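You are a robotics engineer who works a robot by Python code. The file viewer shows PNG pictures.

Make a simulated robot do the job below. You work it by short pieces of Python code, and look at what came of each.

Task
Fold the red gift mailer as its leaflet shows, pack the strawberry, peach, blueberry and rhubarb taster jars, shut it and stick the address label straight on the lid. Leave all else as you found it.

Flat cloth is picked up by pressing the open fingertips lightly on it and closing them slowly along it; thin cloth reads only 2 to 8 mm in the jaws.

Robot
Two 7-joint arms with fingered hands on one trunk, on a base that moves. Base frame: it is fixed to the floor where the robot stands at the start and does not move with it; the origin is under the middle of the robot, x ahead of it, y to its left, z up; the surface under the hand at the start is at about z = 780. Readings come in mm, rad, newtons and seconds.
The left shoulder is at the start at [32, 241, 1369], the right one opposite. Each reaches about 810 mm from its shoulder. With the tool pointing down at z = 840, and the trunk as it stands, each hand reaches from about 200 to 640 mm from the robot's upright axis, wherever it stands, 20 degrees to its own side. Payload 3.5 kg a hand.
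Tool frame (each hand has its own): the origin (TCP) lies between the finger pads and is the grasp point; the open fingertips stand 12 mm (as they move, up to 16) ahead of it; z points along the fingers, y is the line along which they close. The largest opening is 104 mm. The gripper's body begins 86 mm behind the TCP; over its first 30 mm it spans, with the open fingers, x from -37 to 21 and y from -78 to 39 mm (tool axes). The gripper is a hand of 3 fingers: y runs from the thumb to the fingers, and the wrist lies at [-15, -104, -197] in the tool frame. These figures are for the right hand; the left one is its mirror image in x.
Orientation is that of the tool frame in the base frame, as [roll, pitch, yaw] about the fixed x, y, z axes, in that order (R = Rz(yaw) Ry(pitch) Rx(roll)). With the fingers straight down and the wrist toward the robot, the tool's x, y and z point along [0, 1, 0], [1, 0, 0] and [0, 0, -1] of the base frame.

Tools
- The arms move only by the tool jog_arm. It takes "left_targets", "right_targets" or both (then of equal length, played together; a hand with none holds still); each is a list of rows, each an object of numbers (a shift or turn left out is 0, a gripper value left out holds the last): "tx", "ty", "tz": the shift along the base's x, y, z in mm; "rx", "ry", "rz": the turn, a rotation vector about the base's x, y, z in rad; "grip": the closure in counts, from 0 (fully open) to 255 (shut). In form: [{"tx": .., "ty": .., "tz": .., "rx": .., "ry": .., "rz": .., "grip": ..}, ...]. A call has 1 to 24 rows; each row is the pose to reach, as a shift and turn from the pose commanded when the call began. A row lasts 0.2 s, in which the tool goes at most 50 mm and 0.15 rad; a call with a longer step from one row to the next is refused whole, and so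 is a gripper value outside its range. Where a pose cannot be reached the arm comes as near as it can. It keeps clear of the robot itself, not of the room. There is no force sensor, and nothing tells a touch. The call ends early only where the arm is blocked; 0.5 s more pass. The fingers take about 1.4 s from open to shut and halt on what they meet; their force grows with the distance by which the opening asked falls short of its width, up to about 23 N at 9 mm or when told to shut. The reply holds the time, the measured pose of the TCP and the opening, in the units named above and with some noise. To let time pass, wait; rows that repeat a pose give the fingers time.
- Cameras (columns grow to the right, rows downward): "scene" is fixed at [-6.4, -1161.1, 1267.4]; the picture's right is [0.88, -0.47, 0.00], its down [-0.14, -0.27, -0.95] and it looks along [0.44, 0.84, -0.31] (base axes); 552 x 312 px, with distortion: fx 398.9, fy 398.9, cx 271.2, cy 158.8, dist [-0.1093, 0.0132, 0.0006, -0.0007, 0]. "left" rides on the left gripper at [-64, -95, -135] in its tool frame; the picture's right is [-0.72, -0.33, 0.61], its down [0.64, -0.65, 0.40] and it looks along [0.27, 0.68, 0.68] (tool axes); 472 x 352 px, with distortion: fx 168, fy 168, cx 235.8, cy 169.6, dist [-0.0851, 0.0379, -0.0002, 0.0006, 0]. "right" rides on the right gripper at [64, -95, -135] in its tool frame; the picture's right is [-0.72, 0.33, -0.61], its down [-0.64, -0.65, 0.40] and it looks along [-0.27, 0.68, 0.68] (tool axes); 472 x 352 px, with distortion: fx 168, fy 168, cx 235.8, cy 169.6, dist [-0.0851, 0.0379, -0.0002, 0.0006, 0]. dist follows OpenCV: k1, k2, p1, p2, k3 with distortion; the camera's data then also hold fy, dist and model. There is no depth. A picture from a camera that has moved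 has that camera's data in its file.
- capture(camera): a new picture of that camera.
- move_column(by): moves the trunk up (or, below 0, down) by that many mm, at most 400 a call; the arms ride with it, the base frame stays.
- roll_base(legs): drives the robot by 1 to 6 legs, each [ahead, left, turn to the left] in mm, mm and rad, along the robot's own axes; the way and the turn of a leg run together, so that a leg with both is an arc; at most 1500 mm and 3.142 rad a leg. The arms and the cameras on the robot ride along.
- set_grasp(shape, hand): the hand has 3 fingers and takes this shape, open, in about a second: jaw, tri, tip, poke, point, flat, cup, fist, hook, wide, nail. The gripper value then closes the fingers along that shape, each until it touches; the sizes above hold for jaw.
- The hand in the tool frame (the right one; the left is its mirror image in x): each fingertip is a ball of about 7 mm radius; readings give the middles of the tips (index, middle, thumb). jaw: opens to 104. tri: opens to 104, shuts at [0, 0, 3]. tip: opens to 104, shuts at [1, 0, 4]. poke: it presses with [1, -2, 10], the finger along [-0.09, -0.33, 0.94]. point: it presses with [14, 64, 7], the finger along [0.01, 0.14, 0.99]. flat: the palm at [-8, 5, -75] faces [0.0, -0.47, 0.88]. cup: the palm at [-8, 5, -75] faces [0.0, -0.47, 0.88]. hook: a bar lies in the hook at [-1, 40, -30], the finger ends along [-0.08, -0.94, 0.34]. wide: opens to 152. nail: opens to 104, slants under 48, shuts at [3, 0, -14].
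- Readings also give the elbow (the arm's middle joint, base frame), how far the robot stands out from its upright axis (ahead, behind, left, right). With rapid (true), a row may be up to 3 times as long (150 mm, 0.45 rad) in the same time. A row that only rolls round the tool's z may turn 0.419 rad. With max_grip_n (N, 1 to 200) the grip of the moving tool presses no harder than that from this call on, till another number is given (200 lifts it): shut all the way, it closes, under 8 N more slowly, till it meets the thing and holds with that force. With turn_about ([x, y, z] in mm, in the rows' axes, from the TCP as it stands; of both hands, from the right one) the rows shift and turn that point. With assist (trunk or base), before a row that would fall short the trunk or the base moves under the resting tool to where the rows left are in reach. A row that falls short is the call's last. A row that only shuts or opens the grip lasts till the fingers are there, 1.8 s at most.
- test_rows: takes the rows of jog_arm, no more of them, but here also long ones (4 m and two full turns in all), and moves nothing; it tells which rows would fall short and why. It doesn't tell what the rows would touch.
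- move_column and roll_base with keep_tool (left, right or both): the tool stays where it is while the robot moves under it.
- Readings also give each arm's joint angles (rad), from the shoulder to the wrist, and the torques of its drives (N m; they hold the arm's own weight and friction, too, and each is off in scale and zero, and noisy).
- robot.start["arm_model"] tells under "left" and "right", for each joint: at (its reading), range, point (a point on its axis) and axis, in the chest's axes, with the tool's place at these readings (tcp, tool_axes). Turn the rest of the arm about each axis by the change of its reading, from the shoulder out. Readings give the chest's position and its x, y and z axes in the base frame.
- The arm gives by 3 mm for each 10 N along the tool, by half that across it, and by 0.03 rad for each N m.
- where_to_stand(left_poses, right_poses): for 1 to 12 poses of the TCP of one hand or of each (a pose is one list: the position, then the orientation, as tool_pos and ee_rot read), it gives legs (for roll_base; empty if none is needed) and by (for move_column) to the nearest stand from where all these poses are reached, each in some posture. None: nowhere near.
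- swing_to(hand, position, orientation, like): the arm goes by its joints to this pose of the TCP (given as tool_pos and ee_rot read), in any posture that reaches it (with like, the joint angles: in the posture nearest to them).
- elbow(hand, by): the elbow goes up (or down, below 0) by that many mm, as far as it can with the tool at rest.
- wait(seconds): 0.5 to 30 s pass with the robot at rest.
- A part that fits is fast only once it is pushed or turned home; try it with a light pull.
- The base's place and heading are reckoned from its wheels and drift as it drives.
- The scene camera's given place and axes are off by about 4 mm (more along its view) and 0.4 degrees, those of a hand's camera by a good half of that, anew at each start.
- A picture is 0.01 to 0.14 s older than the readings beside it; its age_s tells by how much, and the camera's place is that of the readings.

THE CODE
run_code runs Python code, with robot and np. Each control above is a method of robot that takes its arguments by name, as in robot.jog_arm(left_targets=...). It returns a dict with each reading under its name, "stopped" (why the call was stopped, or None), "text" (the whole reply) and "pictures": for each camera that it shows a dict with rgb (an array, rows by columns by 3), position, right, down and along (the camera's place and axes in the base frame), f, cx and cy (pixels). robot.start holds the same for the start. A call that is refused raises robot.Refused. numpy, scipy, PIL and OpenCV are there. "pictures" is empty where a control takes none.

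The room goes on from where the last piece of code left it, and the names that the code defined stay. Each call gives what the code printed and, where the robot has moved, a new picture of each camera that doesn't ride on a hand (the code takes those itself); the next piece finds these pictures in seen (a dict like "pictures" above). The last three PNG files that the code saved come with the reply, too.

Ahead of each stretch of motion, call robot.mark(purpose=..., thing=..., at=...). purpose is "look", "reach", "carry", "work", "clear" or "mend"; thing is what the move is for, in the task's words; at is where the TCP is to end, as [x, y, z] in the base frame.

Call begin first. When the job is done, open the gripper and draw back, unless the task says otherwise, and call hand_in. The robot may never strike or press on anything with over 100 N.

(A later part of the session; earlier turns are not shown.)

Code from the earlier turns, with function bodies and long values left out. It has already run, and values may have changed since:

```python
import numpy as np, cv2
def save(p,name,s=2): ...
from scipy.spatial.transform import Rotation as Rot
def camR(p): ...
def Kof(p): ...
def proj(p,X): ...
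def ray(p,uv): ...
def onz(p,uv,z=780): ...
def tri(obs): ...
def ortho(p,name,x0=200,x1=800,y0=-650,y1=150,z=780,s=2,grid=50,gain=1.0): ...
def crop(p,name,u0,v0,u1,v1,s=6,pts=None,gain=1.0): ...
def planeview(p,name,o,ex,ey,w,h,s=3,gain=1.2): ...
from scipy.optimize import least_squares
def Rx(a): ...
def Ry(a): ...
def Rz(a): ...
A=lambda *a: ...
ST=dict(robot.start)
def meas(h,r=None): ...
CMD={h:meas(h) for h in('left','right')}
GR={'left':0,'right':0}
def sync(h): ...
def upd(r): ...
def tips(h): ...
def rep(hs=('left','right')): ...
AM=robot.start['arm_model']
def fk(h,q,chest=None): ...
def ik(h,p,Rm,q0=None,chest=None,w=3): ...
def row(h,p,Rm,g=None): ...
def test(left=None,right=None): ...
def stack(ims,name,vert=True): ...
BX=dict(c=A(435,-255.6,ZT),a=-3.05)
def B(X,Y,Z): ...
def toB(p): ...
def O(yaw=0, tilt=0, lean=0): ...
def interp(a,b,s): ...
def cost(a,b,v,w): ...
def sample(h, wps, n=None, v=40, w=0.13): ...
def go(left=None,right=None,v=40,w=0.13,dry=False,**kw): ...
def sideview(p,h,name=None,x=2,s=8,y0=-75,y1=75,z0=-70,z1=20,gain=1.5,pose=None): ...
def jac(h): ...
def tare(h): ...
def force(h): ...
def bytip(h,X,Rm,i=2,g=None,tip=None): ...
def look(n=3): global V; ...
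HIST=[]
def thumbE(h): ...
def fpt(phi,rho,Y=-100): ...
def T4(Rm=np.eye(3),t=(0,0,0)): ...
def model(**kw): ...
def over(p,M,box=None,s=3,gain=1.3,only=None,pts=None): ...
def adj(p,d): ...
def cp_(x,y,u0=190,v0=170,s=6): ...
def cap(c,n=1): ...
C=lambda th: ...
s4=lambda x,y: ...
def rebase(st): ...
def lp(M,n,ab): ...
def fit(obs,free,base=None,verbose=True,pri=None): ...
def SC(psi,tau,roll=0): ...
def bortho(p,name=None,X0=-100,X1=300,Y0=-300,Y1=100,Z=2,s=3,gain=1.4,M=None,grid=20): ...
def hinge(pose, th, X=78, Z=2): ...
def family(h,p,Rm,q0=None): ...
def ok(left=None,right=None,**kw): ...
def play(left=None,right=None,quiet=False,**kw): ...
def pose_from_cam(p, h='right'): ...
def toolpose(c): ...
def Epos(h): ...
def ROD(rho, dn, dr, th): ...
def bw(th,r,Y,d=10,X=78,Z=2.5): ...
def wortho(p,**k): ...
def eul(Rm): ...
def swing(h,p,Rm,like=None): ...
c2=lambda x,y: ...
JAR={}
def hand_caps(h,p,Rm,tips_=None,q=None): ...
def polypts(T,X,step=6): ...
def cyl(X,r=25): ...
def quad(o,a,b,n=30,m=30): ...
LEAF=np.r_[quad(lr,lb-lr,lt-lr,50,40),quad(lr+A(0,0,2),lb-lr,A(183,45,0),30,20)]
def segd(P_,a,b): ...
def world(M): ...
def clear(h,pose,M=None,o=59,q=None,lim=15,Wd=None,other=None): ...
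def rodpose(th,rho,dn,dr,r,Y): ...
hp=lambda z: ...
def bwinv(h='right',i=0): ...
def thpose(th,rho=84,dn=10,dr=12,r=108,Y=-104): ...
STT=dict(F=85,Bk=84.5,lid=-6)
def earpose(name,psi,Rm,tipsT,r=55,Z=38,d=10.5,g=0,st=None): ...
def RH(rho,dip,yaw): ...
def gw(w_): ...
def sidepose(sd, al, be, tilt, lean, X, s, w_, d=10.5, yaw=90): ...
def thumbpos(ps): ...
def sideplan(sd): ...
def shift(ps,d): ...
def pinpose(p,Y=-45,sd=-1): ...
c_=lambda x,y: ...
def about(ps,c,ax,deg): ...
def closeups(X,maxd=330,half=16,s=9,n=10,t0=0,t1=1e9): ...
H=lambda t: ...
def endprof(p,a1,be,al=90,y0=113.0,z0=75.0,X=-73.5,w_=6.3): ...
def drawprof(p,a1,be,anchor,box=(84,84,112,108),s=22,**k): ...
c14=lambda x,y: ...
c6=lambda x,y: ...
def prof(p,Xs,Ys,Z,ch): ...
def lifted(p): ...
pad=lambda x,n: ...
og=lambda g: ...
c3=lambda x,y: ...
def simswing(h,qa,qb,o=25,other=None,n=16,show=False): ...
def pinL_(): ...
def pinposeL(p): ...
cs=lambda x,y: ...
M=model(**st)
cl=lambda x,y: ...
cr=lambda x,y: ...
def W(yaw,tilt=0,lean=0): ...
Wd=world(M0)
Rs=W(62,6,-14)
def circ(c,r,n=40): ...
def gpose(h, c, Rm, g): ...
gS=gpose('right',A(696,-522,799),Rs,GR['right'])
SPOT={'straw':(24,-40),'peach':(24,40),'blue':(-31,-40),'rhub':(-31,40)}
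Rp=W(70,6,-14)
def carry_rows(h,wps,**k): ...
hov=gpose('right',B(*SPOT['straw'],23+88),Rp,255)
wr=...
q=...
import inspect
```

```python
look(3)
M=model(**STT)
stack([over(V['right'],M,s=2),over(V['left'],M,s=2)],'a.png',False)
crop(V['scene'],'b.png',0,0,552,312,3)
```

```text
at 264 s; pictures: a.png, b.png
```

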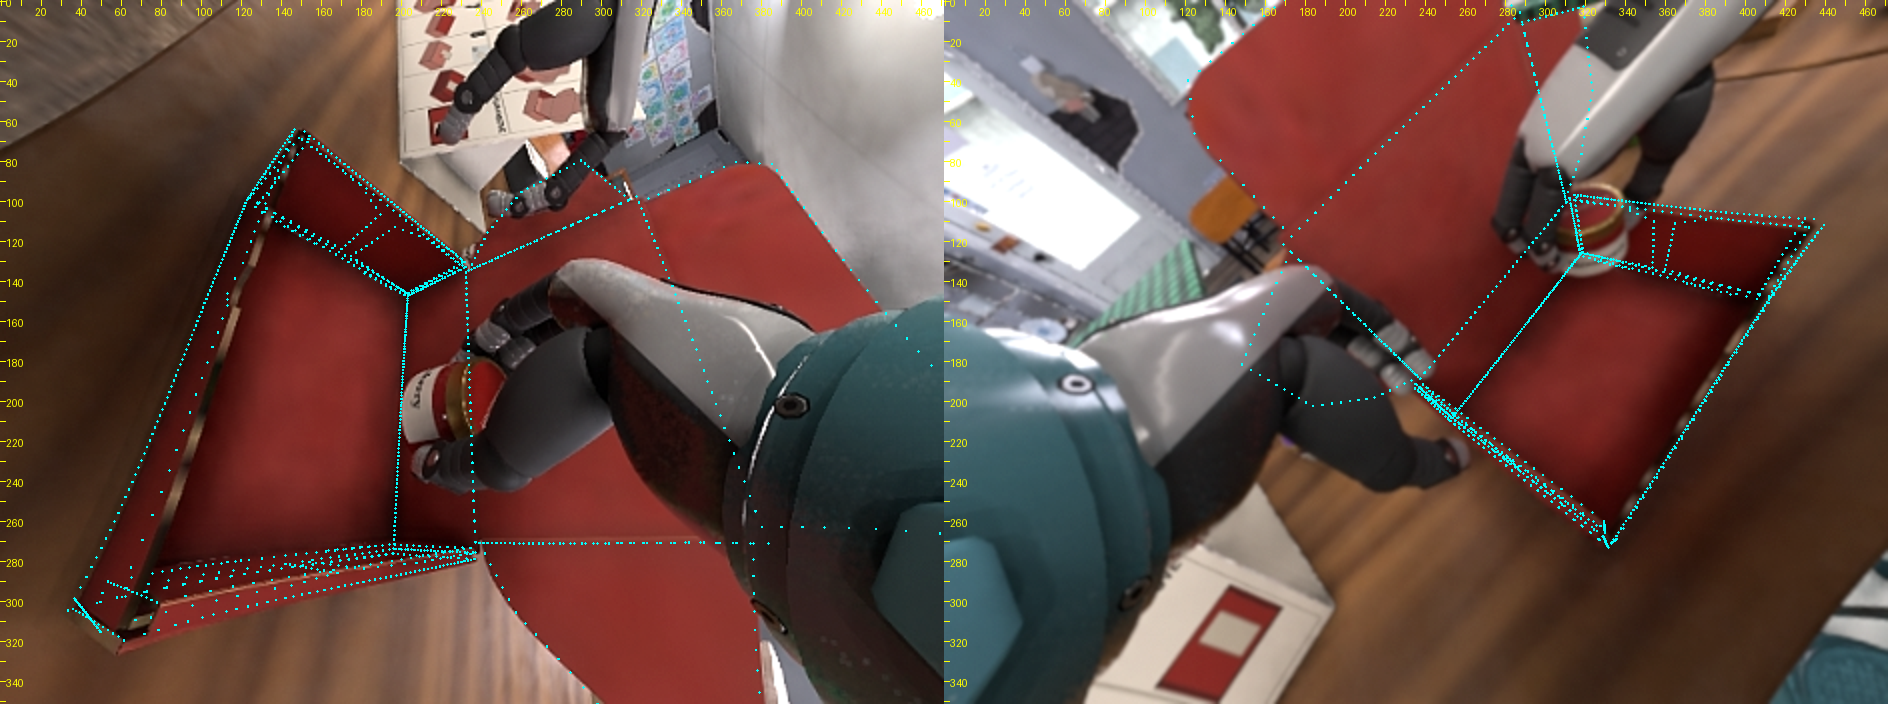

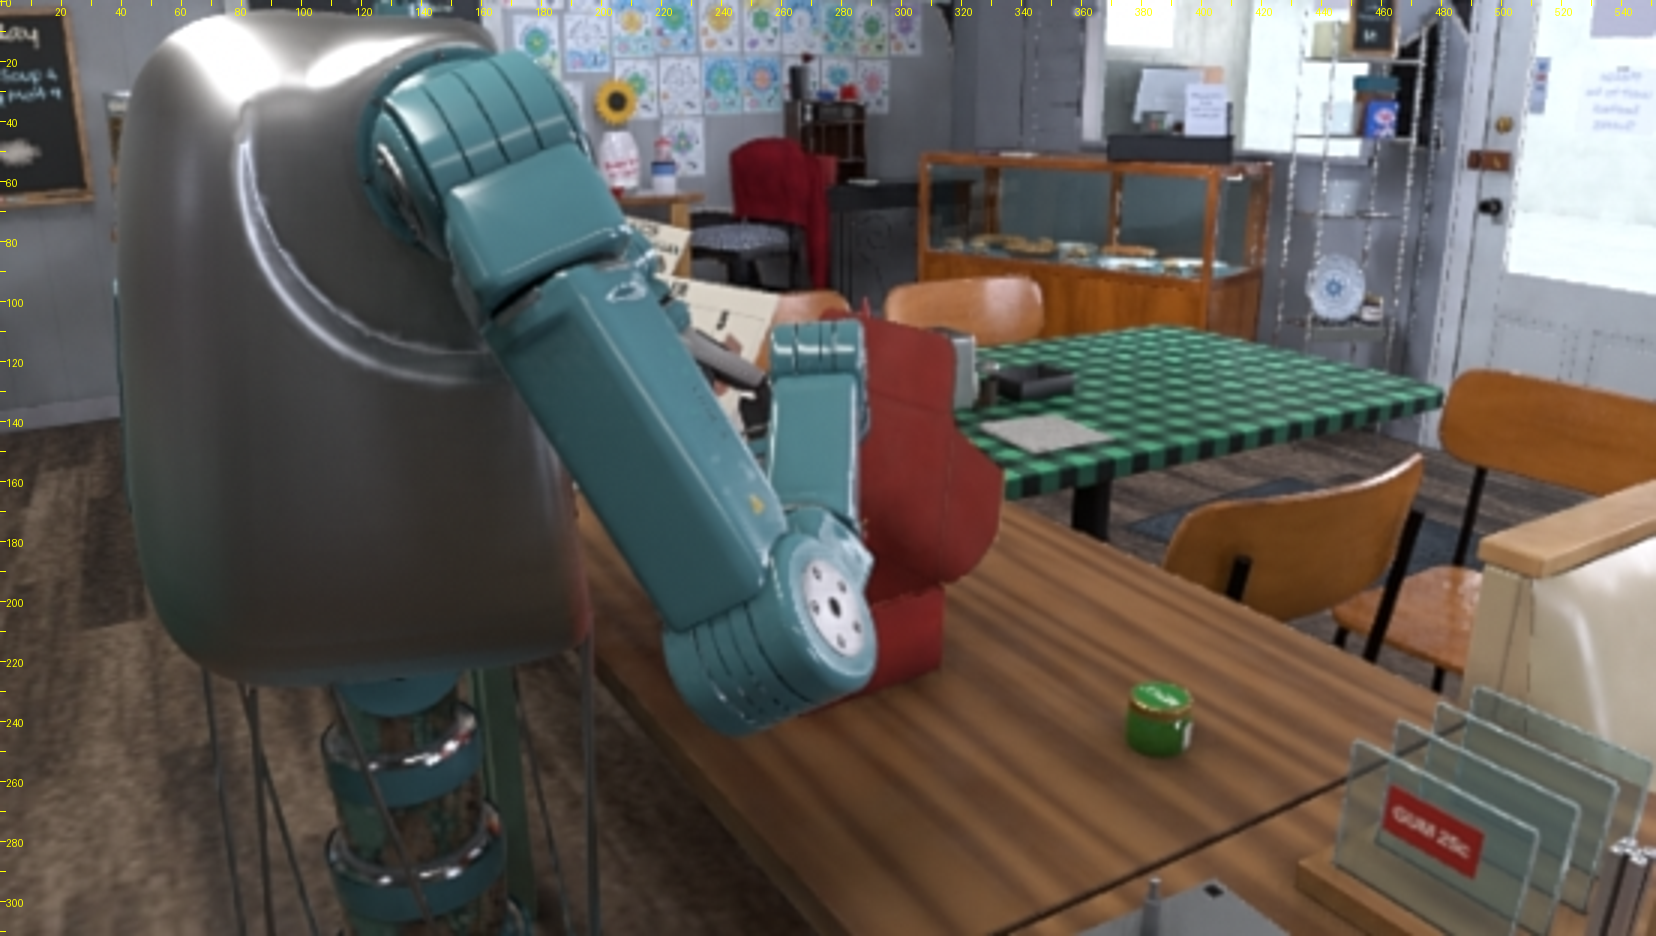

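```python
rep()
fin=gpose('right',B(*SPOT['straw'],23),Rp,255)
print(fin[0], ok(right=[fin]))
q=np.array(ST['right_joint angles'])
for dz in [88,66,44,22,0]:
    ps=shift(fin,(0,0,dz)); q,e,pts=ik('right',ps[0],ps[1],q)
    print(dz,q.round(2),round(e,1),pts[3].round(),clear('right',ps,None,o=38,q=q,Wd=Wd,lim=25))
print(np.array(AM['right']['range']))
```

```text
t 263.6 stopped None
left [ 435.4 -136.4  922.1] err [ 0.7 -1.4  0.6] [0. 0. 0.] w 39.5 q [0.35, 0.75, -0.71, 2.46, 0.44, -1.41, 0.89] tq [5.16, 3.56, 3.62, 3.0, -0.26, 0.65, 0.0] elb [217.1, 174.4, 1017.4]
   tips [[460.5, -150.4, 919.5], [464.6, -133.7, 915.3], [408.1, -129.3, 918.5]]
right [ 467.1 -289.4  891.7] err [-0.4  3.5 -1.8] [-0.3  0.2 -0.2] w 36.2 q [0.44, 0.46, -0.81, 2.18, -2.6, 1.23, 2.89] tq [7.27, -0.01, 3.22, 5.33, 0.03, -0.96, 0.14] elb [244.1, -614.1, 979.9]
   tips [[469.0, -266.3, 889.2], [486.0, -272.6, 892.4], [454.8, -321.9, 885.0]]
[ 467.5 -292.9  805.5] True
88 [ 0.4  0.5 -0.8  2.2 -2.6  1.2  2.9] 0.0 [ 248. -617.  982.] {'mid/lid': 24, 'midtip/lid': 25}
66 [ 0.4  0.5 -0.8  2.1 -2.6  1.1  2.9] 0.0 [ 239. -619.  979.] {'midtip/lid': 23, 'mid/lid': 23}
44 [ 0.4  0.5 -0.8  2.1 -2.6  1.1  2.8] 0.0 [ 231. -619.  976.] {'mid/lid': 21, 'midtip/Bk': 22, 'midtip/lid': 22, 'mid/Bk': 23, 'thumb/PR': 25, 'thumb/IR': 25}
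22 [ 0.3  0.5 -0.8  2.  -2.6  1.   2.8] 0.0 [ 224. -618.  974.] {'mid/Bk': 20, 'midtip/Bk': 21, 'mid/lid': 21, 'thumbbase/PR': 22, 'thumbbase/IR': 22, 'midtip/lid': 22, 'thumb/IR': 24, 'thumb/PR': 25, 'midprox/lid': 25}
0 [ 0.3  0.5 -0.9  2.  -2.7  0.9  2.8] 0.0 [ 219. -616.  971.] {'thumbtip/base': 9, 'thumbtip/table': 13, 'idxtip/base': 15, 'thumbbase/PR': 18, 'thumbbase/IR': 18, 'idxtip/table': 19, 'midtip/base': 19, 'mid/Bk': 19, 'midtip/Bk': 20, 'thumbbase/FR': 22, 'midtip/table': 22, 'midprox/Bk': 23, 'thumb/IR': 24, 'thumbbase/SR': 24, 'midprox/lid': 24, 'thumb/base': 25, 'thumb/PR': 25}
[[-1.2  3. ]
 [-0.4  2.6]
 [-2.6  2.6]
 [ 0.   2.5]
 [-2.9  2.9]
 [-2.   2. ]
 [-3.   3. ]]
at 264 s; pictures: scene
```

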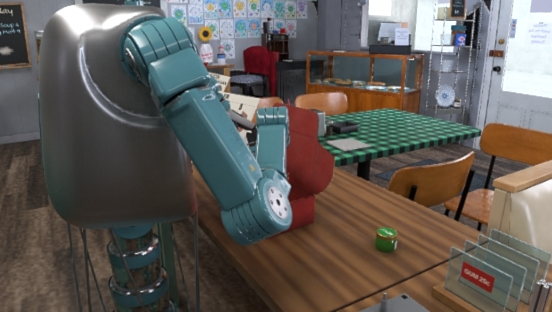

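```python
robot.mark(purpose='carry',thing='strawberry jar',at=[float(x) for x in fin[0]])
tare('right')
play(right=[shift(fin,(0,0,58)),shift(fin,(0,0,28)),shift(fin,(0,0,9)),fin])
print(force('right'))
look(2)
stack([over(V['right'],M,s=2,only=['base'],pts=circ(B(*SPOT['straw'],2.5),24.5,16)),over(V['left'],M,s=2,only=['base'],pts=circ(B(*SPOT['straw'],2.5),24.5,16))],'a.png',False)
```

```text
t 264.7 stopped None
right [ 465.3 -291.9  805. ] err [-2.2  1.  -0.5] [-0.1 -0.  -0. ] w 36.2 q [0.24, 0.39, -0.74, 1.96, -2.66, 1.0, 2.66] tq [6.17, -0.05, 2.67, 5.77, 0.3, -0.86, 0.12] elb [198.6, -593.1, 959.9]
   tips [[467.1, -268.7, 802.5], [484.1, -275.0, 805.9], [453.1, -324.5, 798.1]]
[ 3.   0.7 -1.3]
at 265 s; pictures: scene, a.png
```

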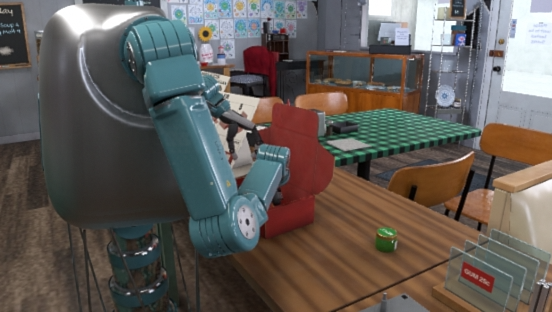

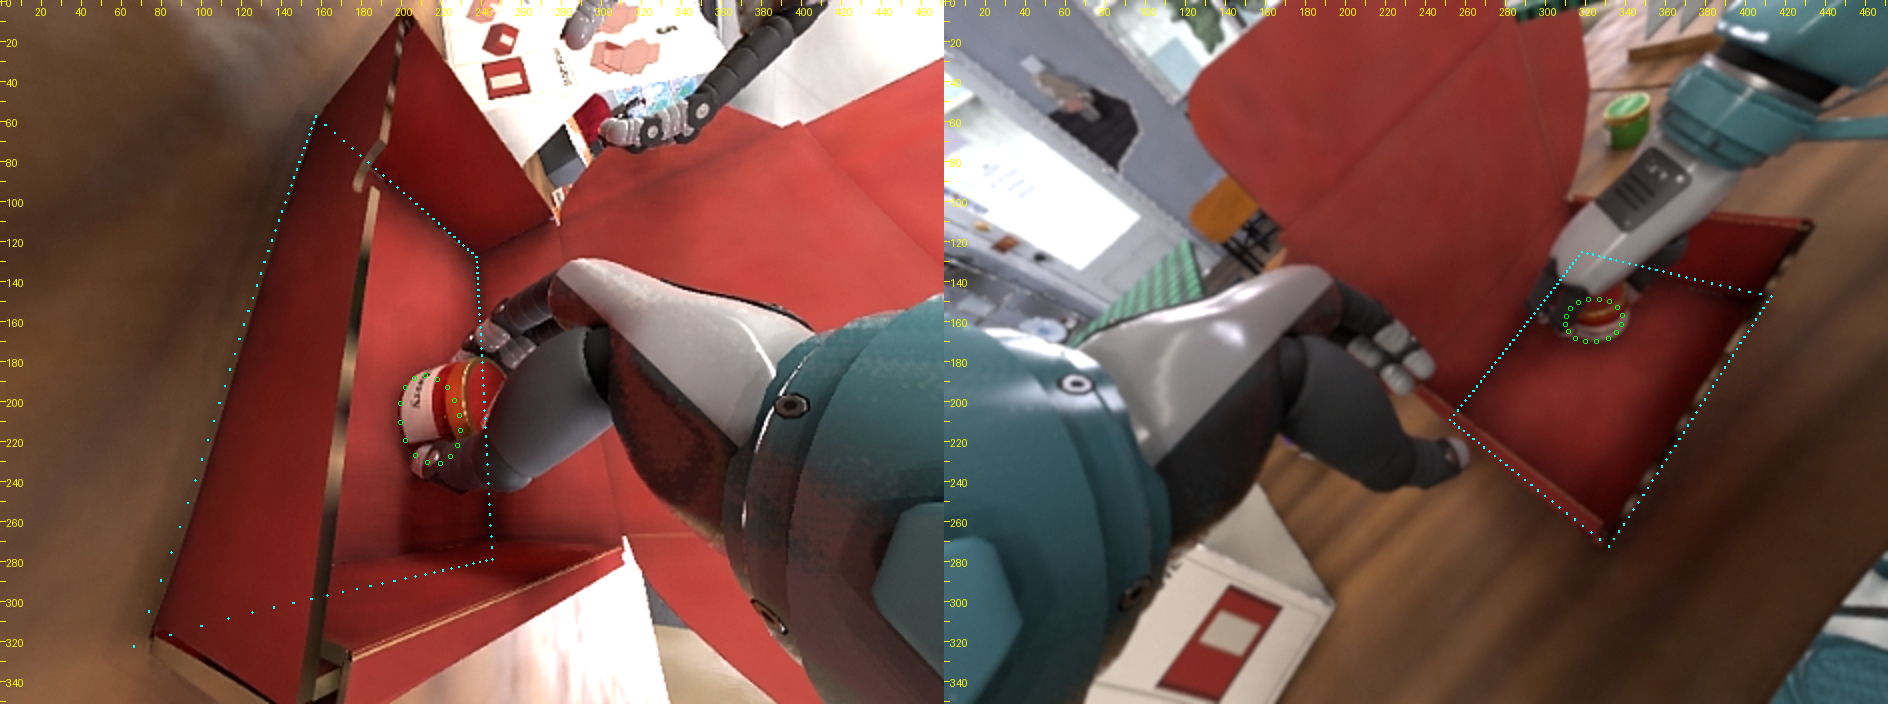

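```python
for k,v in ST.items():
    if k!='text': print(k,v)
print(len(HIST),[round(t) for t,_ in HIST])
print(np.round(np.array(AM['left']['range']),2).tolist())
print(np.round(np.array(AM['left']['point']),0).tolist(), np.round(np.array(AM['left']['axis']),2).tolist(), AM['left']['at'])
```

```text
stopped None
t 264.7
left_tool_pos [435.4, -135.9, 922.0]
left_ee_rot [3.14, 0.207, 1.307]
left_gripper_width 39.5
left_shape jaw
left_fingertips [[-6.3, 27.9, 4.0], [11.4, 27.5, 4.6], [0.5, -28.2, 3.5]]
left_joint angles [0.354, 0.75, -0.71, 2.461, 0.442, -1.408, 0.894]
left_joint torques [5.38, 3.14, 3.62, 3.14, -0.27, 0.62, -0.03]
left_elbow [219.0, 175.1, 1016.4]
right_tool_pos [465.3, -291.9, 805.0]
right_ee_rot [3.035, 0.244, 2.766]
right_gripper_width 36.2
right_shape jaw
right_fingertips [[7.2, 22.0, 3.1], [-11.2, 22.3, 4.3], [1.1, -35.3, 3.1]]
right_joint angles [0.236, 0.389, -0.744, 1.958, -2.662, 0.998, 2.66]
right_joint torques [6.17, -0.05, 2.67, 5.77, 0.3, -0.86, 0.12]
right_elbow [198.6, -593.1, 959.9]
trunk travel left (down, up) [-334.0, 420.0]
robot x, y, heading [77.2, -256.5, -0.003]
stands out [421.0, 240.0, 507.0, 408.0]
chest position [119.6, -258.2, 1241.1]
chest axes [[0.9949, -0.0006, -0.1013], [0.0006, 1.0, 0.0], [0.1013, -0.0001, 0.9949]]
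pictures {'scene': {'position': array([   -6.4, -1161.1,  1267.4]), 'right': array([ 0.9, -0.5,  0. ]), 'down': array([-0.1, -0.3, -1. ]), 'along': array([ 0.4,  0.8, -0.3]), 'f': 398.9, 'cx': 271.2, 'cy': 158.8, 'fy': 398.9, 'dist': array([-0.1,  0. ,  0. , -0. ,  0. ]), 'model': 'radial', 'age_s': 0.079, 'rgb': array([[[ 85,  84,  87],
        [ 86,  86,  88],
        [ 89,  89,  92],
        ...,
        [172, 176, 201],
        [173, 177, 203],
        [171, 174, 200]],

       [[ 84,  83,  86],
        [ 84,  83,  86],
        [ 88,  87,  90],
        ...,
        [173, 177, 202],
        [172, 177, 202],
        [173, 177, 202]],

       [[ 84,  82,  85],
        [ 85,  84,  87],
        [ 88,  87,  90],
        ...,
        [174, 178, 203],
        [172, 177, 202],
        [171, 176, 201]],

       ...,

       [[ 97,  81,  68],
        [ 95,  80,  67],
        [ 96,  81,  68],
        ...,
        [110,  82,  55],
        [103,  76,  50],
        [105,  77,  52]],

       [[ 96,  81,  69],
        [ 96,  82,  69],
        [ 93,  80,  66],
        ...,
        [105,  77,  50],
        [103,  75,  49],
        [104,  76,  51]],

       [[ 93,  79,  67],
        [ 90,  77,  64],
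        [ 88,  75,  62],
        ...,
        [103,  75,  49],
        [103,  75,  49],
        [106,  79,  53]]], shape=(312, 552, 3), dtype=uint8)}, 'right': {'position': array([ 348. ,  -98.4, 1193.1]), 'right': array([ 0.3, -0.7,  0.6]), 'down': array([-0.7, -0.6, -0.4]), 'along': array([ 0.7, -0.3, -0.7]), 'f': 168.0, 'cx': 235.8, 'cy': 169.6, 'fy': 168.0, 'dist': array([-0.1,  0. , -0. ,  0. ,  0. ]), 'model': 'radial', 'age_s': 0.041, 'rgb': array([[[120,  83,  74],
        [120,  83,  75],
        [118,  82,  75],
        ...,
        [ 87,  86,  85],
        [ 89,  88,  86],
        [ 90,  89,  88]],

       [[120,  83,  74],
        [119,  83,  75],
        [118,  83,  74],
        ...,
        [ 88,  87,  86],
        [ 90,  89,  88],
        [ 91,  90,  89]],

       [[120,  83,  75],
        [118,  82,  74],
        [118,  82,  74],
        ...,
        [ 90,  89,  87],
        [ 91,  91,  89],
        [ 92,  92,  91]],

       ...,

       [[ 48,  76,  80],
        [ 48,  75,  79],
        [ 47,  75,  79],
        ...,
        [ 24,  38,  39],
        [ 24,  38,  39],
        [ 24,  38,  40]],

       [[ 48,  76,  81],
        [ 47,  75,  79],
        [ 48,  76,  79],
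        ...,
        [ 25,  38,  40],
        [ 24,  39,  40],
        [ 23,  38,  39]],

       [[ 48,  76,  82],
        [ 47,  75,  79],
        [ 47,  75,  79],
        ...,
        [ 25,  39,  40],
        [ 24,  38,  39],
        [ 25,  39,  40]]], shape=(352, 472, 3), dtype=uint8)}, 'left': {'position': array([ 259.9,  141.4, 1210.5]), 'right': array([-0.3, -0.7, -0.6]), 'down': array([-0.7,  0.6, -0.4]), 'along': array([ 0.7,  0.3, -0.7]), 'f': 168.0, 'cx': 235.8, 'cy': 169.6, 'fy': 168.0, 'dist': array([-0.1,  0. , -0. ,  0. ,  0. ]), 'model': 'radial', 'age_s': 0.03, 'rgb': array([[[ 99,  98,  97],
        [ 99,  98,  97],
        [ 97,  96,  95],
        ...,
        [118,  47,  42],
        [118,  48,  43],
        [118,  48,  43]],

       [[ 99,  98,  97],
        [ 99,  97,  97],
        [ 98,  97,  96],
        ...,
        [118,  47,  42],
        [120,  49,  44],
        [121,  49,  44]],

       [[ 99,  97,  96],
        [ 99,  97,  96],
        [ 99,  97,  96],
        ...,
        [120,  48,  43],
        [119,  46,  41],
        [120,  47,  44]],

       ...,

       [[ 48,  74,  81],
        [ 49,  75,  81],
        [ 49,  75,  81],
        ...,
        [ 44,  70,  73],
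        [ 43,  69,  72],
        [ 43,  69,  71]],

       [[ 48,  74,  81],
        [ 48,  74,  80],
        [ 48,  73,  80],
        ...,
        [ 44,  70,  73],
        [ 45,  71,  73],
        [ 45,  69,  72]],

       [[ 46,  73,  80],
        [ 48,  74,  82],
        [ 47,  73,  80],
        ...,
        [ 45,  71,  74],
        [ 44,  71,  73],
        [ 46,  71,  74]]], shape=(352, 472, 3), dtype=uint8)}}
arm_model {'left': {'at': [0.08762, 0.28449, -0.23283, 2.49565, 0.10193, -1.85127, 0.38118], 'range': [[-1.15192, 2.96706], [-0.40143, 2.56563], [-2.56563, 2.56563], [0.03491, 2.51327], [-2.86234, 2.86234], [-2.00713, 2.00713], [-3.00197, 3.00197]], 'point': [[20.0, 173.5, 0.0], [20.0, 240.5, 0.0], [27.6, 265.9, -86.5], [73.3, 318.8, -287.8], [143.5, 286.7, -234.7], [241.9, 219.1, -87.8], [276.4, 219.1, -130.6]], 'axis': [[0.0, -1.0, 0.0], [0.9962, 0.0, 0.0874], [-0.0839, -0.2807, 0.9561], [-0.206, -0.9339, -0.2922], [-0.5199, 0.3574, -0.7758], [-0.2893, -0.9282, -0.2338], [-0.6284, 0.0, 0.7779]], 'slides': [False, False, False, False, False, False, False], 'tcp': [352.9, 204.0, -281.5], 'tool_axes': [[0.0, 1.0, 0.0], [0.9994, 0.0, 0.0338], [0.0338, 0.0, -0.9994]]}, 'right': {'at': [0.37263, 0.32411, -0.46984, 2.13122, 0.13596, -1.70728, 0.56758], 'range': [[-1.15192, 2.96706], [-0.40143, 2.56563], [-2.56563, 2.56563], [0.03491, 2.51327], [-2.86234, 2.86234], [-2.00713, 2.00713], [-3.00197, 3.00197]], 'point': [[20.0, -173.5, 0.0], [20.0, -240.5, 0.0], [51.2, -269.3, -79.9], [149.4, -324.2, -260.8], [221.6, -277.9, -223.2], [328.5, -177.1, -103.9], [363.0, -177.1, -146.7]], 'axis': [[0.0, -1.0, 0.0], [-0.9314, 0.0, -0.364], [0.3451, -0.3184, -0.8829], [0.3184, -0.8452, 0.4292], [0.5644, 0.5328, 0.6305], [0.4186, -0.8431, 0.3376], [0.628, 0.0002, -0.7782]], 'slides':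 [False, False, False, False, False, False, False], 'tcp': [439.4, -161.9, -297.5], 'tool_axes': [[-0.0004, 1.0, 0.0], [0.9994, 0.0004, 0.0332], [0.0332, 0.0, -0.9994]]}}
left joints allow a turn about the tool's z of [4.189, -0.698]
right joints allow a turn about the tool's z of [0.175, -5.061]
right hand out of reach, approached as far as the arm can row 8 (row 8: joint 3 at its end (1 is at the shoulder); short by 33.0 mm and 0.0 rad)
88 [12, 13, 15, 17, 20, 23, 24, 26, 27, 29, 31, 35, 37, 39, 40, 43, 44, 48, 56, 61, 65, 67, 72, 74, 76, 77, 86, 91, 95, 98, 102, 104, 108, 110, 118, 120, 130, 137, 138, 142, 144, 148, 151, 153, 156, 156, 157, 158, 159, 160, 161, 163, 165, 167, 171, 173, 174, 176, 181, 183, 184, 188, 189, 201, 205, 206, 207, 210, 213, 213, 222, 225, 230, 233, 236, 238, 240, 240, 243, 246, 248, 250, 251, 257, 260, 264, 264, 265]
[[-1.15, 2.97], [-0.4, 2.57], [-2.57, 2.57], [0.03, 2.51], [-2.86, 2.86], [-2.01, 2.01], [-3.0, 3.0]]
[[20.0, 174.0, 0.0], [20.0, 240.0, 0.0], [28.0, 266.0, -86.0], [73.0, 319.0, -288.0], [144.0, 287.0, -235.0], [242.0, 219.0, -88.0], [276.0, 219.0, -131.0]] [[0.0, -1.0, 0.0], [1.0, 0.0, 0.09], [-0.08, -0.28, 0.96], [-0.21, -0.93, -0.29], [-0.52, 0.36, -0.78], [-0.29, -0.93, -0.23], [-0.63, 0.0, 0.78]] [0.08762, 0.28449, -0.23283, 2.49565, 0.10193, -1.85127, 0.38118]
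at 265 s; pictures: none, as the robot has not moved
```

```python
S=robot.start
print(S['chest position'],S['chest axes'],S['stands out'],S['trunk travel left (down, up)'])
P0=S['pictures']
stack([crop(P0['left'],None,0,0,472,352,2,gain=1.3),crop(P0['right'],None,0,0,472,352,2,gain=1.3)],'a.png',False)
crop(P0['scene'],'b.png',0,0,552,312,3,gain=1.2)
# which pictures see the label area unoccluded by leaflet
def vis(p,X):
    c=p['position']; a=A(453,48,780); b=A(352,458,780); t=A(600,86,1040)
    n=np.cross(b-a,t-a); s=((a-c)@n)/((X-c)@n)
    if not 0<s<1: return True
    Y=c+s*(X-c); uv=np.linalg.lstsq(np.c_[b-a,t-a],Y-a,rcond=None)[0]
    return not(0<uv[0]<1 and 0<uv[1]<1)
for i,(t,Vv) in enumerate(HIST):
    for c in ['left','right']:
        p=Vv[c]; o=[]
        for n,X in [('lab',A(750,400,860)),('rhub',JAR['rhub']),('peach',JAR['peach'])]:
            u=proj(p,X)
            if 0<u[0]<472 and 0<u[1]<352 and vis(p,X): o.append(n)
        if 'lab' in o or 'rhub' in o: print(i,round(t),c,p['position'].round(),o)
```

```text
[12.2, 0.7, 1368.5] [[0.9994, 0.0, -0.0339], [0.0, 1.0, 0.0], [0.0339, 0.0, 0.9994]] [517.0, 240.0, 381.0, 392.0] [-464.0, 290.0]
0 12 right [ 100. -372.  873.] ['rhub', 'peach']
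1 13 right [ 136. -395.  834.] ['rhub', 'peach']
2 15 right [ 147. -397.  863.] ['rhub', 'peach']
3 17 right [ 214. -382.  897.] ['lab', 'rhub', 'peach']
4 20 right [ 180. -370.  884.] ['rhub', 'peach']
5 23 right [ 248. -344.  913.] ['lab', 'rhub', 'peach']
6 24 right [ 283. -355.  894.] ['lab', 'rhub', 'peach']
7 26 right [ 234. -369.  901.] ['lab', 'rhub', 'peach']
8 27 right [ 305. -394.  879.] ['lab', 'rhub', 'peach']
9 29 right [ 263. -455.  929.] ['lab', 'rhub', 'peach']
10 31 right [ 530. -417.  935.] ['lab', 'rhub', 'peach']
11 35 right [ 559. -411.  902.] ['rhub', 'peach']
12 37 right [ 561. -392.  895.] ['rhub', 'peach']
13 39 right [ 539. -396.  888.] ['lab', 'rhub', 'peach']
14 40 right [ 559. -393.  924.] ['lab', 'rhub', 'peach']
15 43 right [ 562. -390.  895.] ['lab', 'rhub', 'peach']
16 44 right [ 544. -393.  892.] ['lab', 'rhub', 'peach']
17 48 right [ 462. -413. 1064.] ['lab', 'rhub', 'peach']
18 56 left [ 325. -311.  984.] ['lab', 'rhub', 'peach']
18 56 right [ 570. -554. 1073.] ['lab', 'rhub', 'peach']
19 61 left [ 267. -293. 1088.] ['rhub', 'peach']
19 61 right [ 570. -554. 1073.] ['lab', 'rhub', 'peach']
20 65 left [ 267. -293. 1089.] ['rhub', 'peach']
20 65 right [ 643. -473.  980.] ['lab', 'rhub', 'peach']
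21 67 left [ 267. -293.  976.] ['rhub', 'peach']
21 67 right [ 643. -473.  980.] ['lab', 'rhub', 'peach']
22 72 right [ 642. -473.  980.] ['lab', 'rhub', 'peach']
23 74 right [ 538. -512.  980.] ['lab', 'rhub', 'peach']
24 76 right [ 452. -501. 1015.] ['lab', 'rhub', 'peach']
25 77 right [ 548. -512.  971.] ['lab', 'rhub', 'peach']
26 86 right [ 361. -477. 1014.] ['lab', 'rhub', 'peach']
27 91 right [ 296. -461. 1007.] ['lab', 'rhub', 'peach']
28 95 right [ 251. -444.  982.] ['lab', 'rhub', 'peach']
29 98 right [ 444. -514. 1013.] ['lab', 'rhub', 'peach']
30 102 right [ 483. -468.  981.] ['lab', 'rhub', 'peach']
31 104 right [ 418. -473.  977.] ['lab', 'rhub', 'peach']
32 108 right [ 367. -386. 1017.] ['rhub', 'peach']
33 110 right [ 366. -456. 1019.] ['lab', 'rhub', 'peach']
34 118 right [ 295. -410.  923.] ['lab', 'rhub', 'peach']
35 120 right [ 287. -444.  935.] ['lab', 'rhub', 'peach']
58 181 right [ 364. -237. 1014.] ['lab', 'rhub', 'peach']
59 183 right [ 363. -232.  999.] ['lab', 'rhub', 'peach']
60 184 right [ 364. -232.  998.] ['lab', 'rhub', 'peach']
61 188 right [ 364. -236. 1018.] ['lab', 'rhub', 'peach']
62 189 right [ 364. -236. 1018.] ['lab', 'rhub', 'peach']
63 201 right [ 364. -234. 1016.] ['lab', 'rhub', 'peach']
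64 205 right [ 164. -637.  837.] ['lab', 'rhub', 'peach']
65 206 right [ 116. -638.  838.] ['lab', 'rhub', 'peach']
66 207 right [ 116. -638.  838.] ['lab', 'rhub', 'peach']
67 210 right [ 271. -655.  828.] ['lab', 'rhub', 'peach']
68 213 right [ 271. -655.  828.] ['lab', 'rhub', 'peach']
69 213 right [ 271. -655.  828.] ['lab', 'rhub', 'peach']
70 222 right [ 170. -655.  837.] ['lab', 'rhub', 'peach']
71 225 left [ 238. -234. 1044.] ['rhub', 'peach']
71 225 right [ 169. -655.  837.] ['lab', 'rhub', 'peach']
72 230 left [ 338. -252. 1054.] ['rhub', 'peach']
72 230 right [ 169. -655.  837.] ['lab', 'rhub', 'peach']
73 233 left [ 251. -257.  967.] ['rhub', 'peach']
73 233 right [ 260. -654.  818.] ['lab', 'rhub', 'peach']
74 236 left [ 263. -256.  971.] ['rhub', 'peach']
74 236 right [ 339. -526.  966.] ['lab', 'rhub', 'peach']
75 238 left [ 263. -255.  971.] ['rhub', 'peach']
75 238 right [ 359. -472.  958.] ['lab', 'rhub', 'peach']
76 240 left [ 263. -256.  971.] ['rhub', 'peach']
76 240 right [ 360. -471.  956.] ['lab', 'rhub', 'peach']
77 240 left [ 264. -256.  971.] ['rhub', 'peach']
77 240 right [ 360. -473.  957.] ['lab', 'rhub', 'peach']
78 243 left [ 264. -256.  971.] ['rhub', 'peach']
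78 243 right [ 360. -473.  957.] ['lab', 'rhub', 'peach']
79 246 left [ 264. -256.  971.] ['rhub', 'peach']
79 246 right [ 360. -475.  962.] ['lab', 'rhub', 'peach']
80 248 left [ 264. -255.  971.] ['rhub', 'peach']
80 248 right [ 360. -476.  954.] ['lab', 'rhub', 'peach']
81 250 left [ 264. -255.  971.] ['rhub', 'peach']
81 250 right [ 360. -474.  959.] ['lab', 'rhub', 'peach']
82 251 left [ 264. -255.  971.] ['rhub', 'peach']
82 251 right [ 367. -477. 1019.] ['lab', 'rhub', 'peach']
83 257 left [ 334. -144. 1067.] ['rhub', 'peach']
83 257 right [ 552. -577.  992.] ['rhub', 'peach']
84 260 left [ 335. -144. 1067.] ['rhub', 'peach']
85 264 left [ 335. -145. 1067.] ['rhub', 'peach']
85 264 right [ 342. -358.  998.] ['lab', 'rhub', 'peach']
86 264 left [ 335. -145. 1067.] ['rhub', 'peach']
86 264 right [ 342. -358.  998.] ['lab', 'rhub', 'peach']
87 265 left [ 335. -144. 1067.] ['rhub', 'peach']
87 265 right [ 341. -359.  911.] ['lab', 'rhub', 'peach']
at 265 s; pictures: a.png, b.png
```

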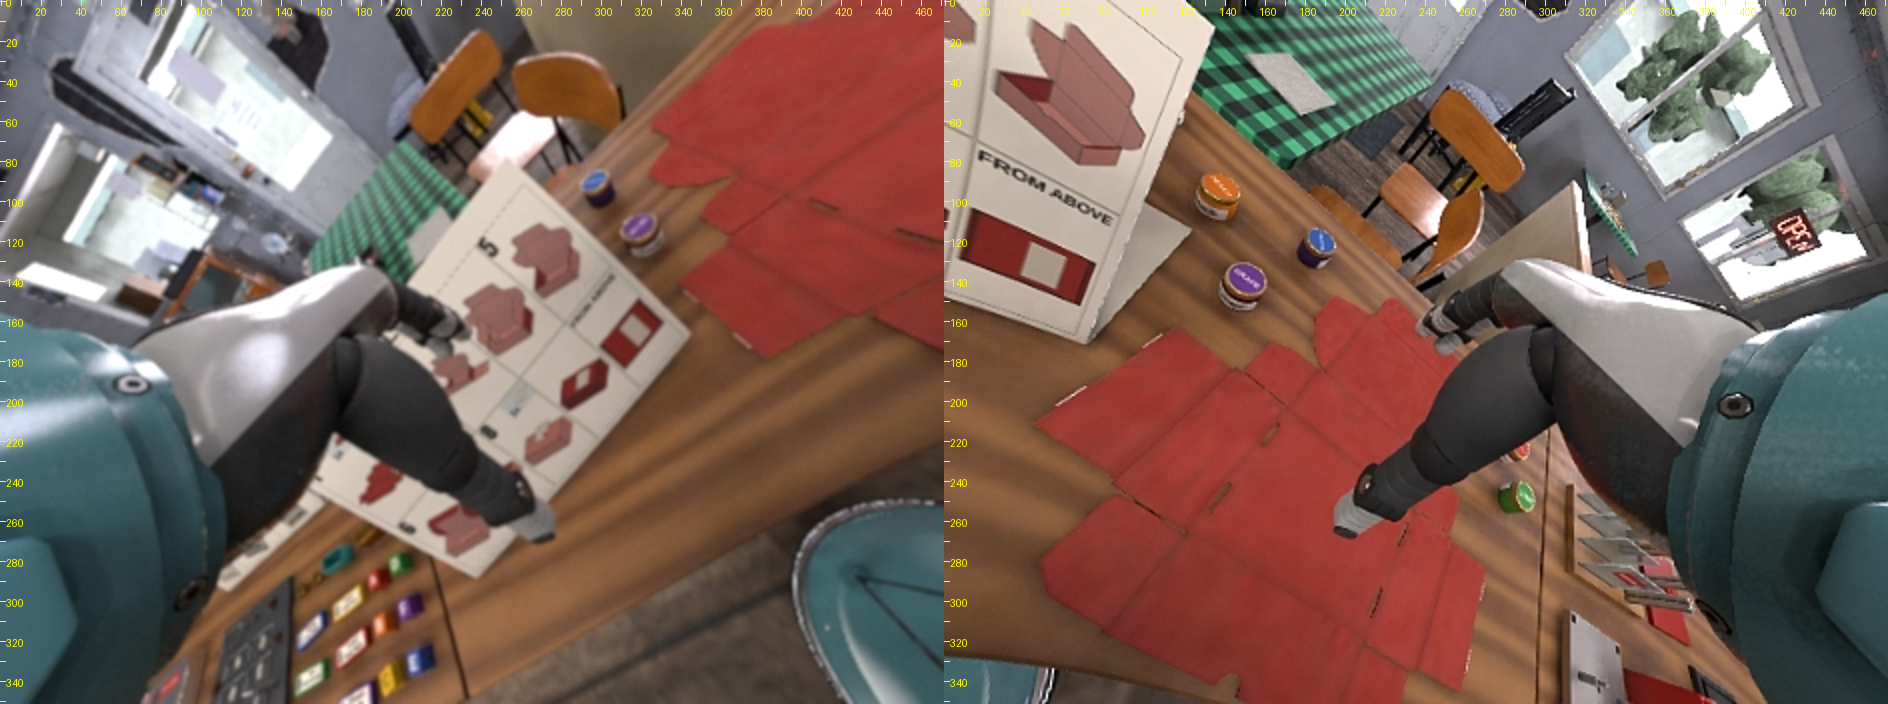

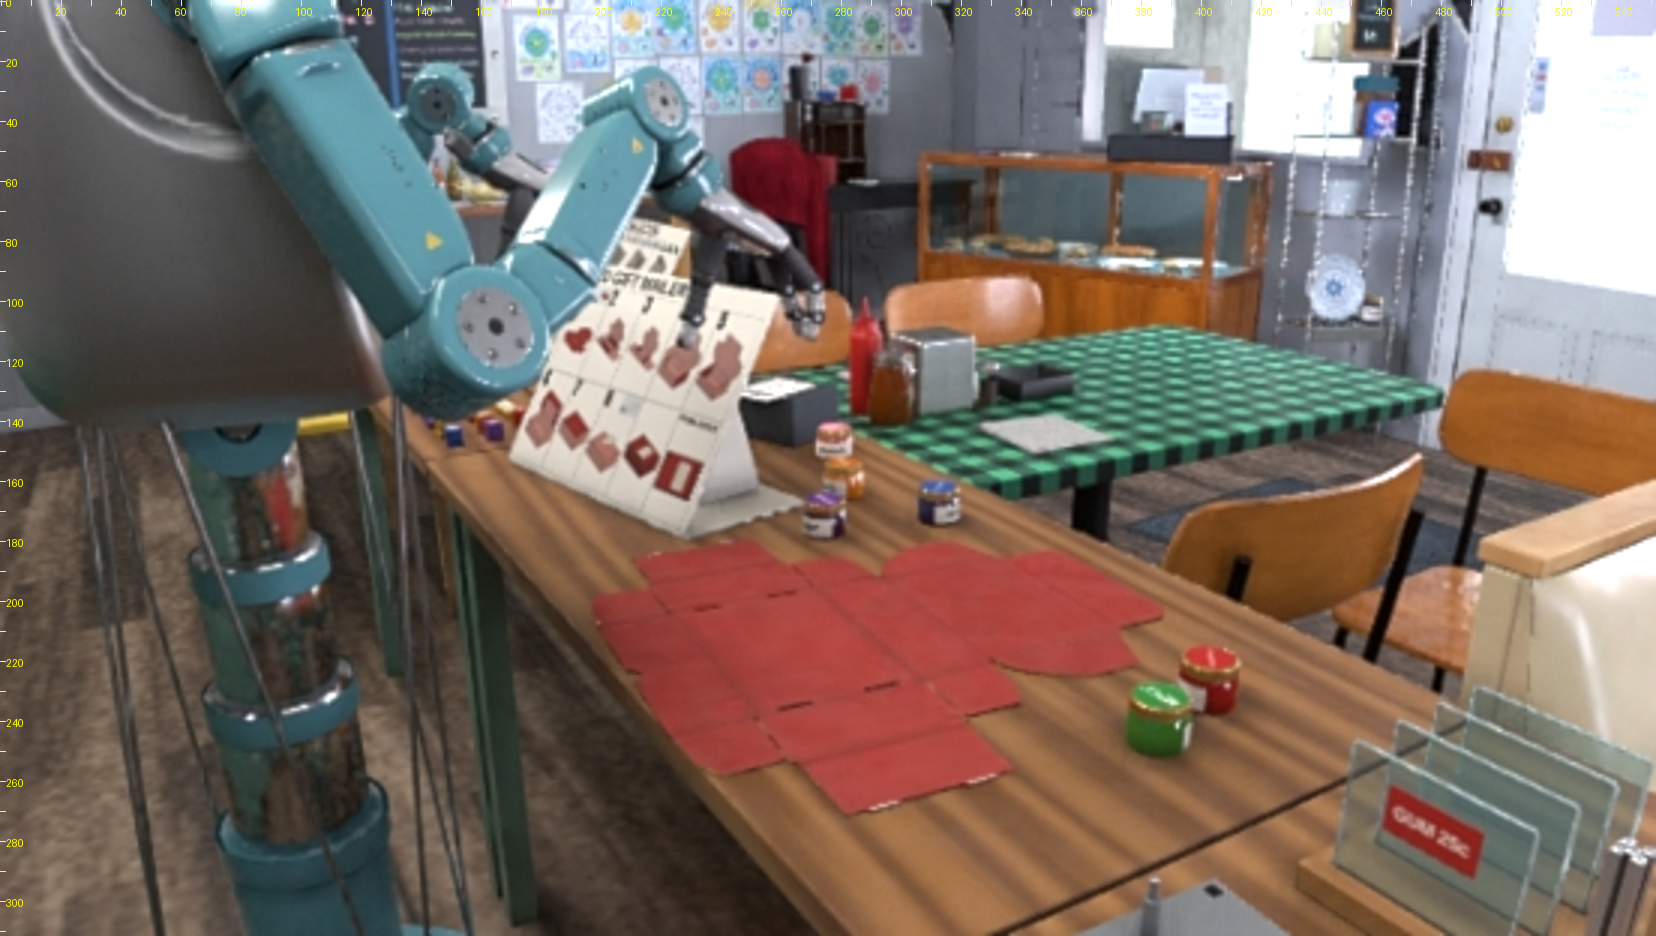

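```python
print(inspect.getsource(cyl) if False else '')
JAR['straw']=B(24,-40,43)
Wd=world(model(**STT))
print({k:len(v) for k,v in Wd.items()}); print(LEAF.min(0),LEAF.max(0))
def chest(x,y,hd,z):
    pt=max(0,5.8-(z-1241)*0.0303); cx=max(-2,42-(z-1241)*0.235)
    return (A(x,y,0)+Rz(hd)@A(cx,0,z), Rz(hd)@Ry(pt))
def iksw(h,p,Rm,j3,q0,ch=None):
    lo,hi=np.array(AM[h]['range']).T; lo=lo+.03;hi=hi-.03
    def f(q):
        a,b,_=fk(h,q,ch); return np.r_[a-p,300*Rot.from_matrix(b@Rm.T).as_rotvec(),30*(q[2]-j3),0.3*(q-q0)]
    s=least_squares(f,np.clip(q0,lo+1e-3,hi-1e-3),bounds=(lo,hi),max_nfev=40)
    return s.x,np.linalg.norm(s.fun[:6]),fk(h,s.x,ch)[2]
def armclear(pts,Wd):
    out={}
    for n,a,b,r_ in [('fore',pts[5],pts[3],48),('upper',pts[3],pts[1],58)]:
        for k,P_ in Wd.items(): out[n+'/'+k]=round(segd(P_,a,b)-r_)
    return dict(sorted(out.items(),key=lambda x:x[1])[:2])
def wo(*ex): return {k:v for k,v in Wd.items() if k not in ex}
def top(d,n=3): return dict(list(d.items())[:n])
qL=np.array(ST['left_joint angles'])
import time
t0=time.time()
for jar,yaws in [('peach',[15,30,45,60]),('blue',[-30,-15,0,15])]:
  for tilt,lean in [(6,14),(10,5),(0,0),(15,10)]:
    for yaw in yaws:
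        ps=gpose('left',A(*JAR[jar][:2],799),W(yaw,tilt,lean),60)
        o=[]
        for j3 in [-0.4,-1.0]:
            q,e,pts=iksw('left',ps[0],ps[1],j3,A(0.9,0.3,j3,1.0,0.3,-1.0,0.3))
            o.append((round(e),top(armclear(pts,Wd),2)))
        print(jar,tilt,lean,yaw,q.round(1),top(clear('left',ps,None,o=46,Wd=wo(jar),lim=60),3),o)
print(time.time()-t0)
```

```text
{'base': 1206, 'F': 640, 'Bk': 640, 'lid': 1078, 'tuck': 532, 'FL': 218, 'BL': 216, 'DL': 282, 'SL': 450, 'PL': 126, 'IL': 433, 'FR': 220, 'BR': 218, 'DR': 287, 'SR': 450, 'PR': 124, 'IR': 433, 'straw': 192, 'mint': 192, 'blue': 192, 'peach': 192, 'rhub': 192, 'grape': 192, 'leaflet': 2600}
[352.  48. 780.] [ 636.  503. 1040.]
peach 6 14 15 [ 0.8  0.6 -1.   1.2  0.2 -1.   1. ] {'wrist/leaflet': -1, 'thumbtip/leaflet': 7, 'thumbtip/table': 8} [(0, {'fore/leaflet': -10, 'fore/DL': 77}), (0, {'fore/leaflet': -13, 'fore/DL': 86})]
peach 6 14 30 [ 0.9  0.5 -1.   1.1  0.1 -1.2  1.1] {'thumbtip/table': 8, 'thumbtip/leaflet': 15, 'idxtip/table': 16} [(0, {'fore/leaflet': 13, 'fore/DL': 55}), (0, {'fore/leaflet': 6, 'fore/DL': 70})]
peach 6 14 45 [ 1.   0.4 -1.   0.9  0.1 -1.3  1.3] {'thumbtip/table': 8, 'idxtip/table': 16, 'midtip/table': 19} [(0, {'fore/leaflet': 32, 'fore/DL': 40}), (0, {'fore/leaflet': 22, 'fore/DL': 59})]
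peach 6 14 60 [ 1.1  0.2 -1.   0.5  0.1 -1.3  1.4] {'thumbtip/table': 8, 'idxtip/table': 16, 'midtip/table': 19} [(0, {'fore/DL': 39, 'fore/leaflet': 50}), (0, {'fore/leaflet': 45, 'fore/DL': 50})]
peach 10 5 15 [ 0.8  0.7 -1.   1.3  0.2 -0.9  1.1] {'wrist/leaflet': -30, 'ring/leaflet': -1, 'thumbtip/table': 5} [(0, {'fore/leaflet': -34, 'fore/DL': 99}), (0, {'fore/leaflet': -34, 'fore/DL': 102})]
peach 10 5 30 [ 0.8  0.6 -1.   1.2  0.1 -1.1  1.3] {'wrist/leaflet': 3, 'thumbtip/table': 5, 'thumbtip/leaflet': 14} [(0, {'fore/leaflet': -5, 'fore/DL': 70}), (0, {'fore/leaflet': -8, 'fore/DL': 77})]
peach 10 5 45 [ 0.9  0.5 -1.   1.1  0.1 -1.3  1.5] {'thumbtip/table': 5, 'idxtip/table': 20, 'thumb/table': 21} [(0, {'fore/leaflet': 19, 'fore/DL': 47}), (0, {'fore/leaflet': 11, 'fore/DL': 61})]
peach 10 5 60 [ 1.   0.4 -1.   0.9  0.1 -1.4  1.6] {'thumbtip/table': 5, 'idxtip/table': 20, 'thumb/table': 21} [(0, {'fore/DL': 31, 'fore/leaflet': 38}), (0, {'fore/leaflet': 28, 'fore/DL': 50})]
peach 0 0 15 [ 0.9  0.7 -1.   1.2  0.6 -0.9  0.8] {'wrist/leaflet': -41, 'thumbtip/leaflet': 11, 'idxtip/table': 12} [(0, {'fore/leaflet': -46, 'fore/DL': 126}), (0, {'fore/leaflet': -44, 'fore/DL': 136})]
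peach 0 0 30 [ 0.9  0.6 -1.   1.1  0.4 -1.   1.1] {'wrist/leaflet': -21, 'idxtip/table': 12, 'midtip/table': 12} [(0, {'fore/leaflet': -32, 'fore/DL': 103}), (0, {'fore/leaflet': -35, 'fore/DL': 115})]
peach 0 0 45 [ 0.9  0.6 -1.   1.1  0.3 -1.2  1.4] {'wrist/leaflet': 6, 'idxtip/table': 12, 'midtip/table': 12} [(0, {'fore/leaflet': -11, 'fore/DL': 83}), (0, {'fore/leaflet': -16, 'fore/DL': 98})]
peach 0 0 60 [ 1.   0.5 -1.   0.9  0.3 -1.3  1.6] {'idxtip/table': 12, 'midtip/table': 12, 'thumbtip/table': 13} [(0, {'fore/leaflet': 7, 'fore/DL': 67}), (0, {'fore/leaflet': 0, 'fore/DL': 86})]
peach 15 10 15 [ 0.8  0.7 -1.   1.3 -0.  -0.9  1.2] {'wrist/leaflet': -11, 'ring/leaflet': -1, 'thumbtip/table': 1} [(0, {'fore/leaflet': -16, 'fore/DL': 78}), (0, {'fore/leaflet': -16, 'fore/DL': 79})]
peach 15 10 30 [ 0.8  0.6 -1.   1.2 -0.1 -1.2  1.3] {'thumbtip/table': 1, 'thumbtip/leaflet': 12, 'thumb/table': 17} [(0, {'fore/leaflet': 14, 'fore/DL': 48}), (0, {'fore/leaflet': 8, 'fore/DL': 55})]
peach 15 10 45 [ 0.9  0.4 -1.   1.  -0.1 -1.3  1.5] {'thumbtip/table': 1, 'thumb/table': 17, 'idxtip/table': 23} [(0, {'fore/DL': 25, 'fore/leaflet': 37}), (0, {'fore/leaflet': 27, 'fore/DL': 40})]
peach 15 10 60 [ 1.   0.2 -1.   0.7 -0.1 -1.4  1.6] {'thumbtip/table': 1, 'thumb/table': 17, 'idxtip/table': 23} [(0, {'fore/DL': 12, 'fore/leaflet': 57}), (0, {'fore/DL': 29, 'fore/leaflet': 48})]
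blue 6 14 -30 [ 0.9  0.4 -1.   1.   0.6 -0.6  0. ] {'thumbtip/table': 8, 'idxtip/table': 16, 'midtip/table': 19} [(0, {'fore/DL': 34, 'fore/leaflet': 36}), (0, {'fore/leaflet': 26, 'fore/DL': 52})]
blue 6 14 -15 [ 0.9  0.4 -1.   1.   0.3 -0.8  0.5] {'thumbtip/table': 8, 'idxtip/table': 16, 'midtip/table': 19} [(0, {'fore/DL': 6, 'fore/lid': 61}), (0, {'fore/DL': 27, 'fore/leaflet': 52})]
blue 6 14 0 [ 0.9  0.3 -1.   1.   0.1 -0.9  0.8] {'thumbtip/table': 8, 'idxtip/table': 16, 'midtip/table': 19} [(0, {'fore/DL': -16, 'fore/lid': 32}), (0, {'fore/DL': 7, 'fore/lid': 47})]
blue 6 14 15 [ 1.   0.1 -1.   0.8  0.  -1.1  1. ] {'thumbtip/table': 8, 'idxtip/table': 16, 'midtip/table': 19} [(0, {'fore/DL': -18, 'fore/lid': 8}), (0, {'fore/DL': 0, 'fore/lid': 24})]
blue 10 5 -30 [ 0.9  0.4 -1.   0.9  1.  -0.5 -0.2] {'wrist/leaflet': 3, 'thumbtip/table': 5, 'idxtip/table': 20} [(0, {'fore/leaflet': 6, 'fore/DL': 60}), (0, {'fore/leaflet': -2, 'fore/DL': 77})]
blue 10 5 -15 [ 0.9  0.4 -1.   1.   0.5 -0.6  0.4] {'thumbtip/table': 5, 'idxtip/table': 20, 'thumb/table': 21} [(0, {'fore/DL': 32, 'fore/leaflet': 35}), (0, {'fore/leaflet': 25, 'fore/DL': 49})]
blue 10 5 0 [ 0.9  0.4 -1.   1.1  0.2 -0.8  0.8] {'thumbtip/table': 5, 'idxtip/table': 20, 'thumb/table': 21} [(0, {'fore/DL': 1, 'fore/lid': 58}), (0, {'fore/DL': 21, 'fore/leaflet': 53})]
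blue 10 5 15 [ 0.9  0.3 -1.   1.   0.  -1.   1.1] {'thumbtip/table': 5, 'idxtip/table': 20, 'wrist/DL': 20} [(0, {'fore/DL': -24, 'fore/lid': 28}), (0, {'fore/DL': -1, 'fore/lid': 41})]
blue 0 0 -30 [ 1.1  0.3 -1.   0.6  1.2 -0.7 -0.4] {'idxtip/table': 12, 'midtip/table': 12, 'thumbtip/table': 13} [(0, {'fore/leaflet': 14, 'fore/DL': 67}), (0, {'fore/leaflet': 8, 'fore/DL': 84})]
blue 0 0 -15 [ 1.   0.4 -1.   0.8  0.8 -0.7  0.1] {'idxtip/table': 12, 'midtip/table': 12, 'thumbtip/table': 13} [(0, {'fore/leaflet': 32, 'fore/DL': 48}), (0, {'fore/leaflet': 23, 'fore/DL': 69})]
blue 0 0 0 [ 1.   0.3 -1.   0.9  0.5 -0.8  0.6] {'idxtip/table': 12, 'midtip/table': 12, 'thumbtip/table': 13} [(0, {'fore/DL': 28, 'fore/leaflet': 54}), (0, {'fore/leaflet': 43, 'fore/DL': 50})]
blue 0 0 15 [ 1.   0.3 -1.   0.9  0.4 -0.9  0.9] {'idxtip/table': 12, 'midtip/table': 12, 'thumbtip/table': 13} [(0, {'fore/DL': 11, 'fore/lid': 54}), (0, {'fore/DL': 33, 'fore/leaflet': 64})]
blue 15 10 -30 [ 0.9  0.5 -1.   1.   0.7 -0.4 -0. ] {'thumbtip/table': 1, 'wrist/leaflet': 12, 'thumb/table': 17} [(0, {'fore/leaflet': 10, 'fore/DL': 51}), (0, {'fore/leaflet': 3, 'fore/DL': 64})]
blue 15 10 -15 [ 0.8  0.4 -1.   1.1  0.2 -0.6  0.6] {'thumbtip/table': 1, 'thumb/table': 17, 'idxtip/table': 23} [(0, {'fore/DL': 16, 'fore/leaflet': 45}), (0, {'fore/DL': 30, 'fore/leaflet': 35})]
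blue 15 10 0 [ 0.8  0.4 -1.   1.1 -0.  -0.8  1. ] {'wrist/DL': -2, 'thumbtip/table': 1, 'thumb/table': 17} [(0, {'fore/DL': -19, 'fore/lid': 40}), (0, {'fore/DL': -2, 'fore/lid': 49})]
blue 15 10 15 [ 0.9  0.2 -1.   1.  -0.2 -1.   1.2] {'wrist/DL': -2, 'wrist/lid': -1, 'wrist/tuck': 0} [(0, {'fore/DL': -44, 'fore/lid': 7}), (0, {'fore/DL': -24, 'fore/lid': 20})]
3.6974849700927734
at 265 s; pictures: none, as the robot has not moved
```

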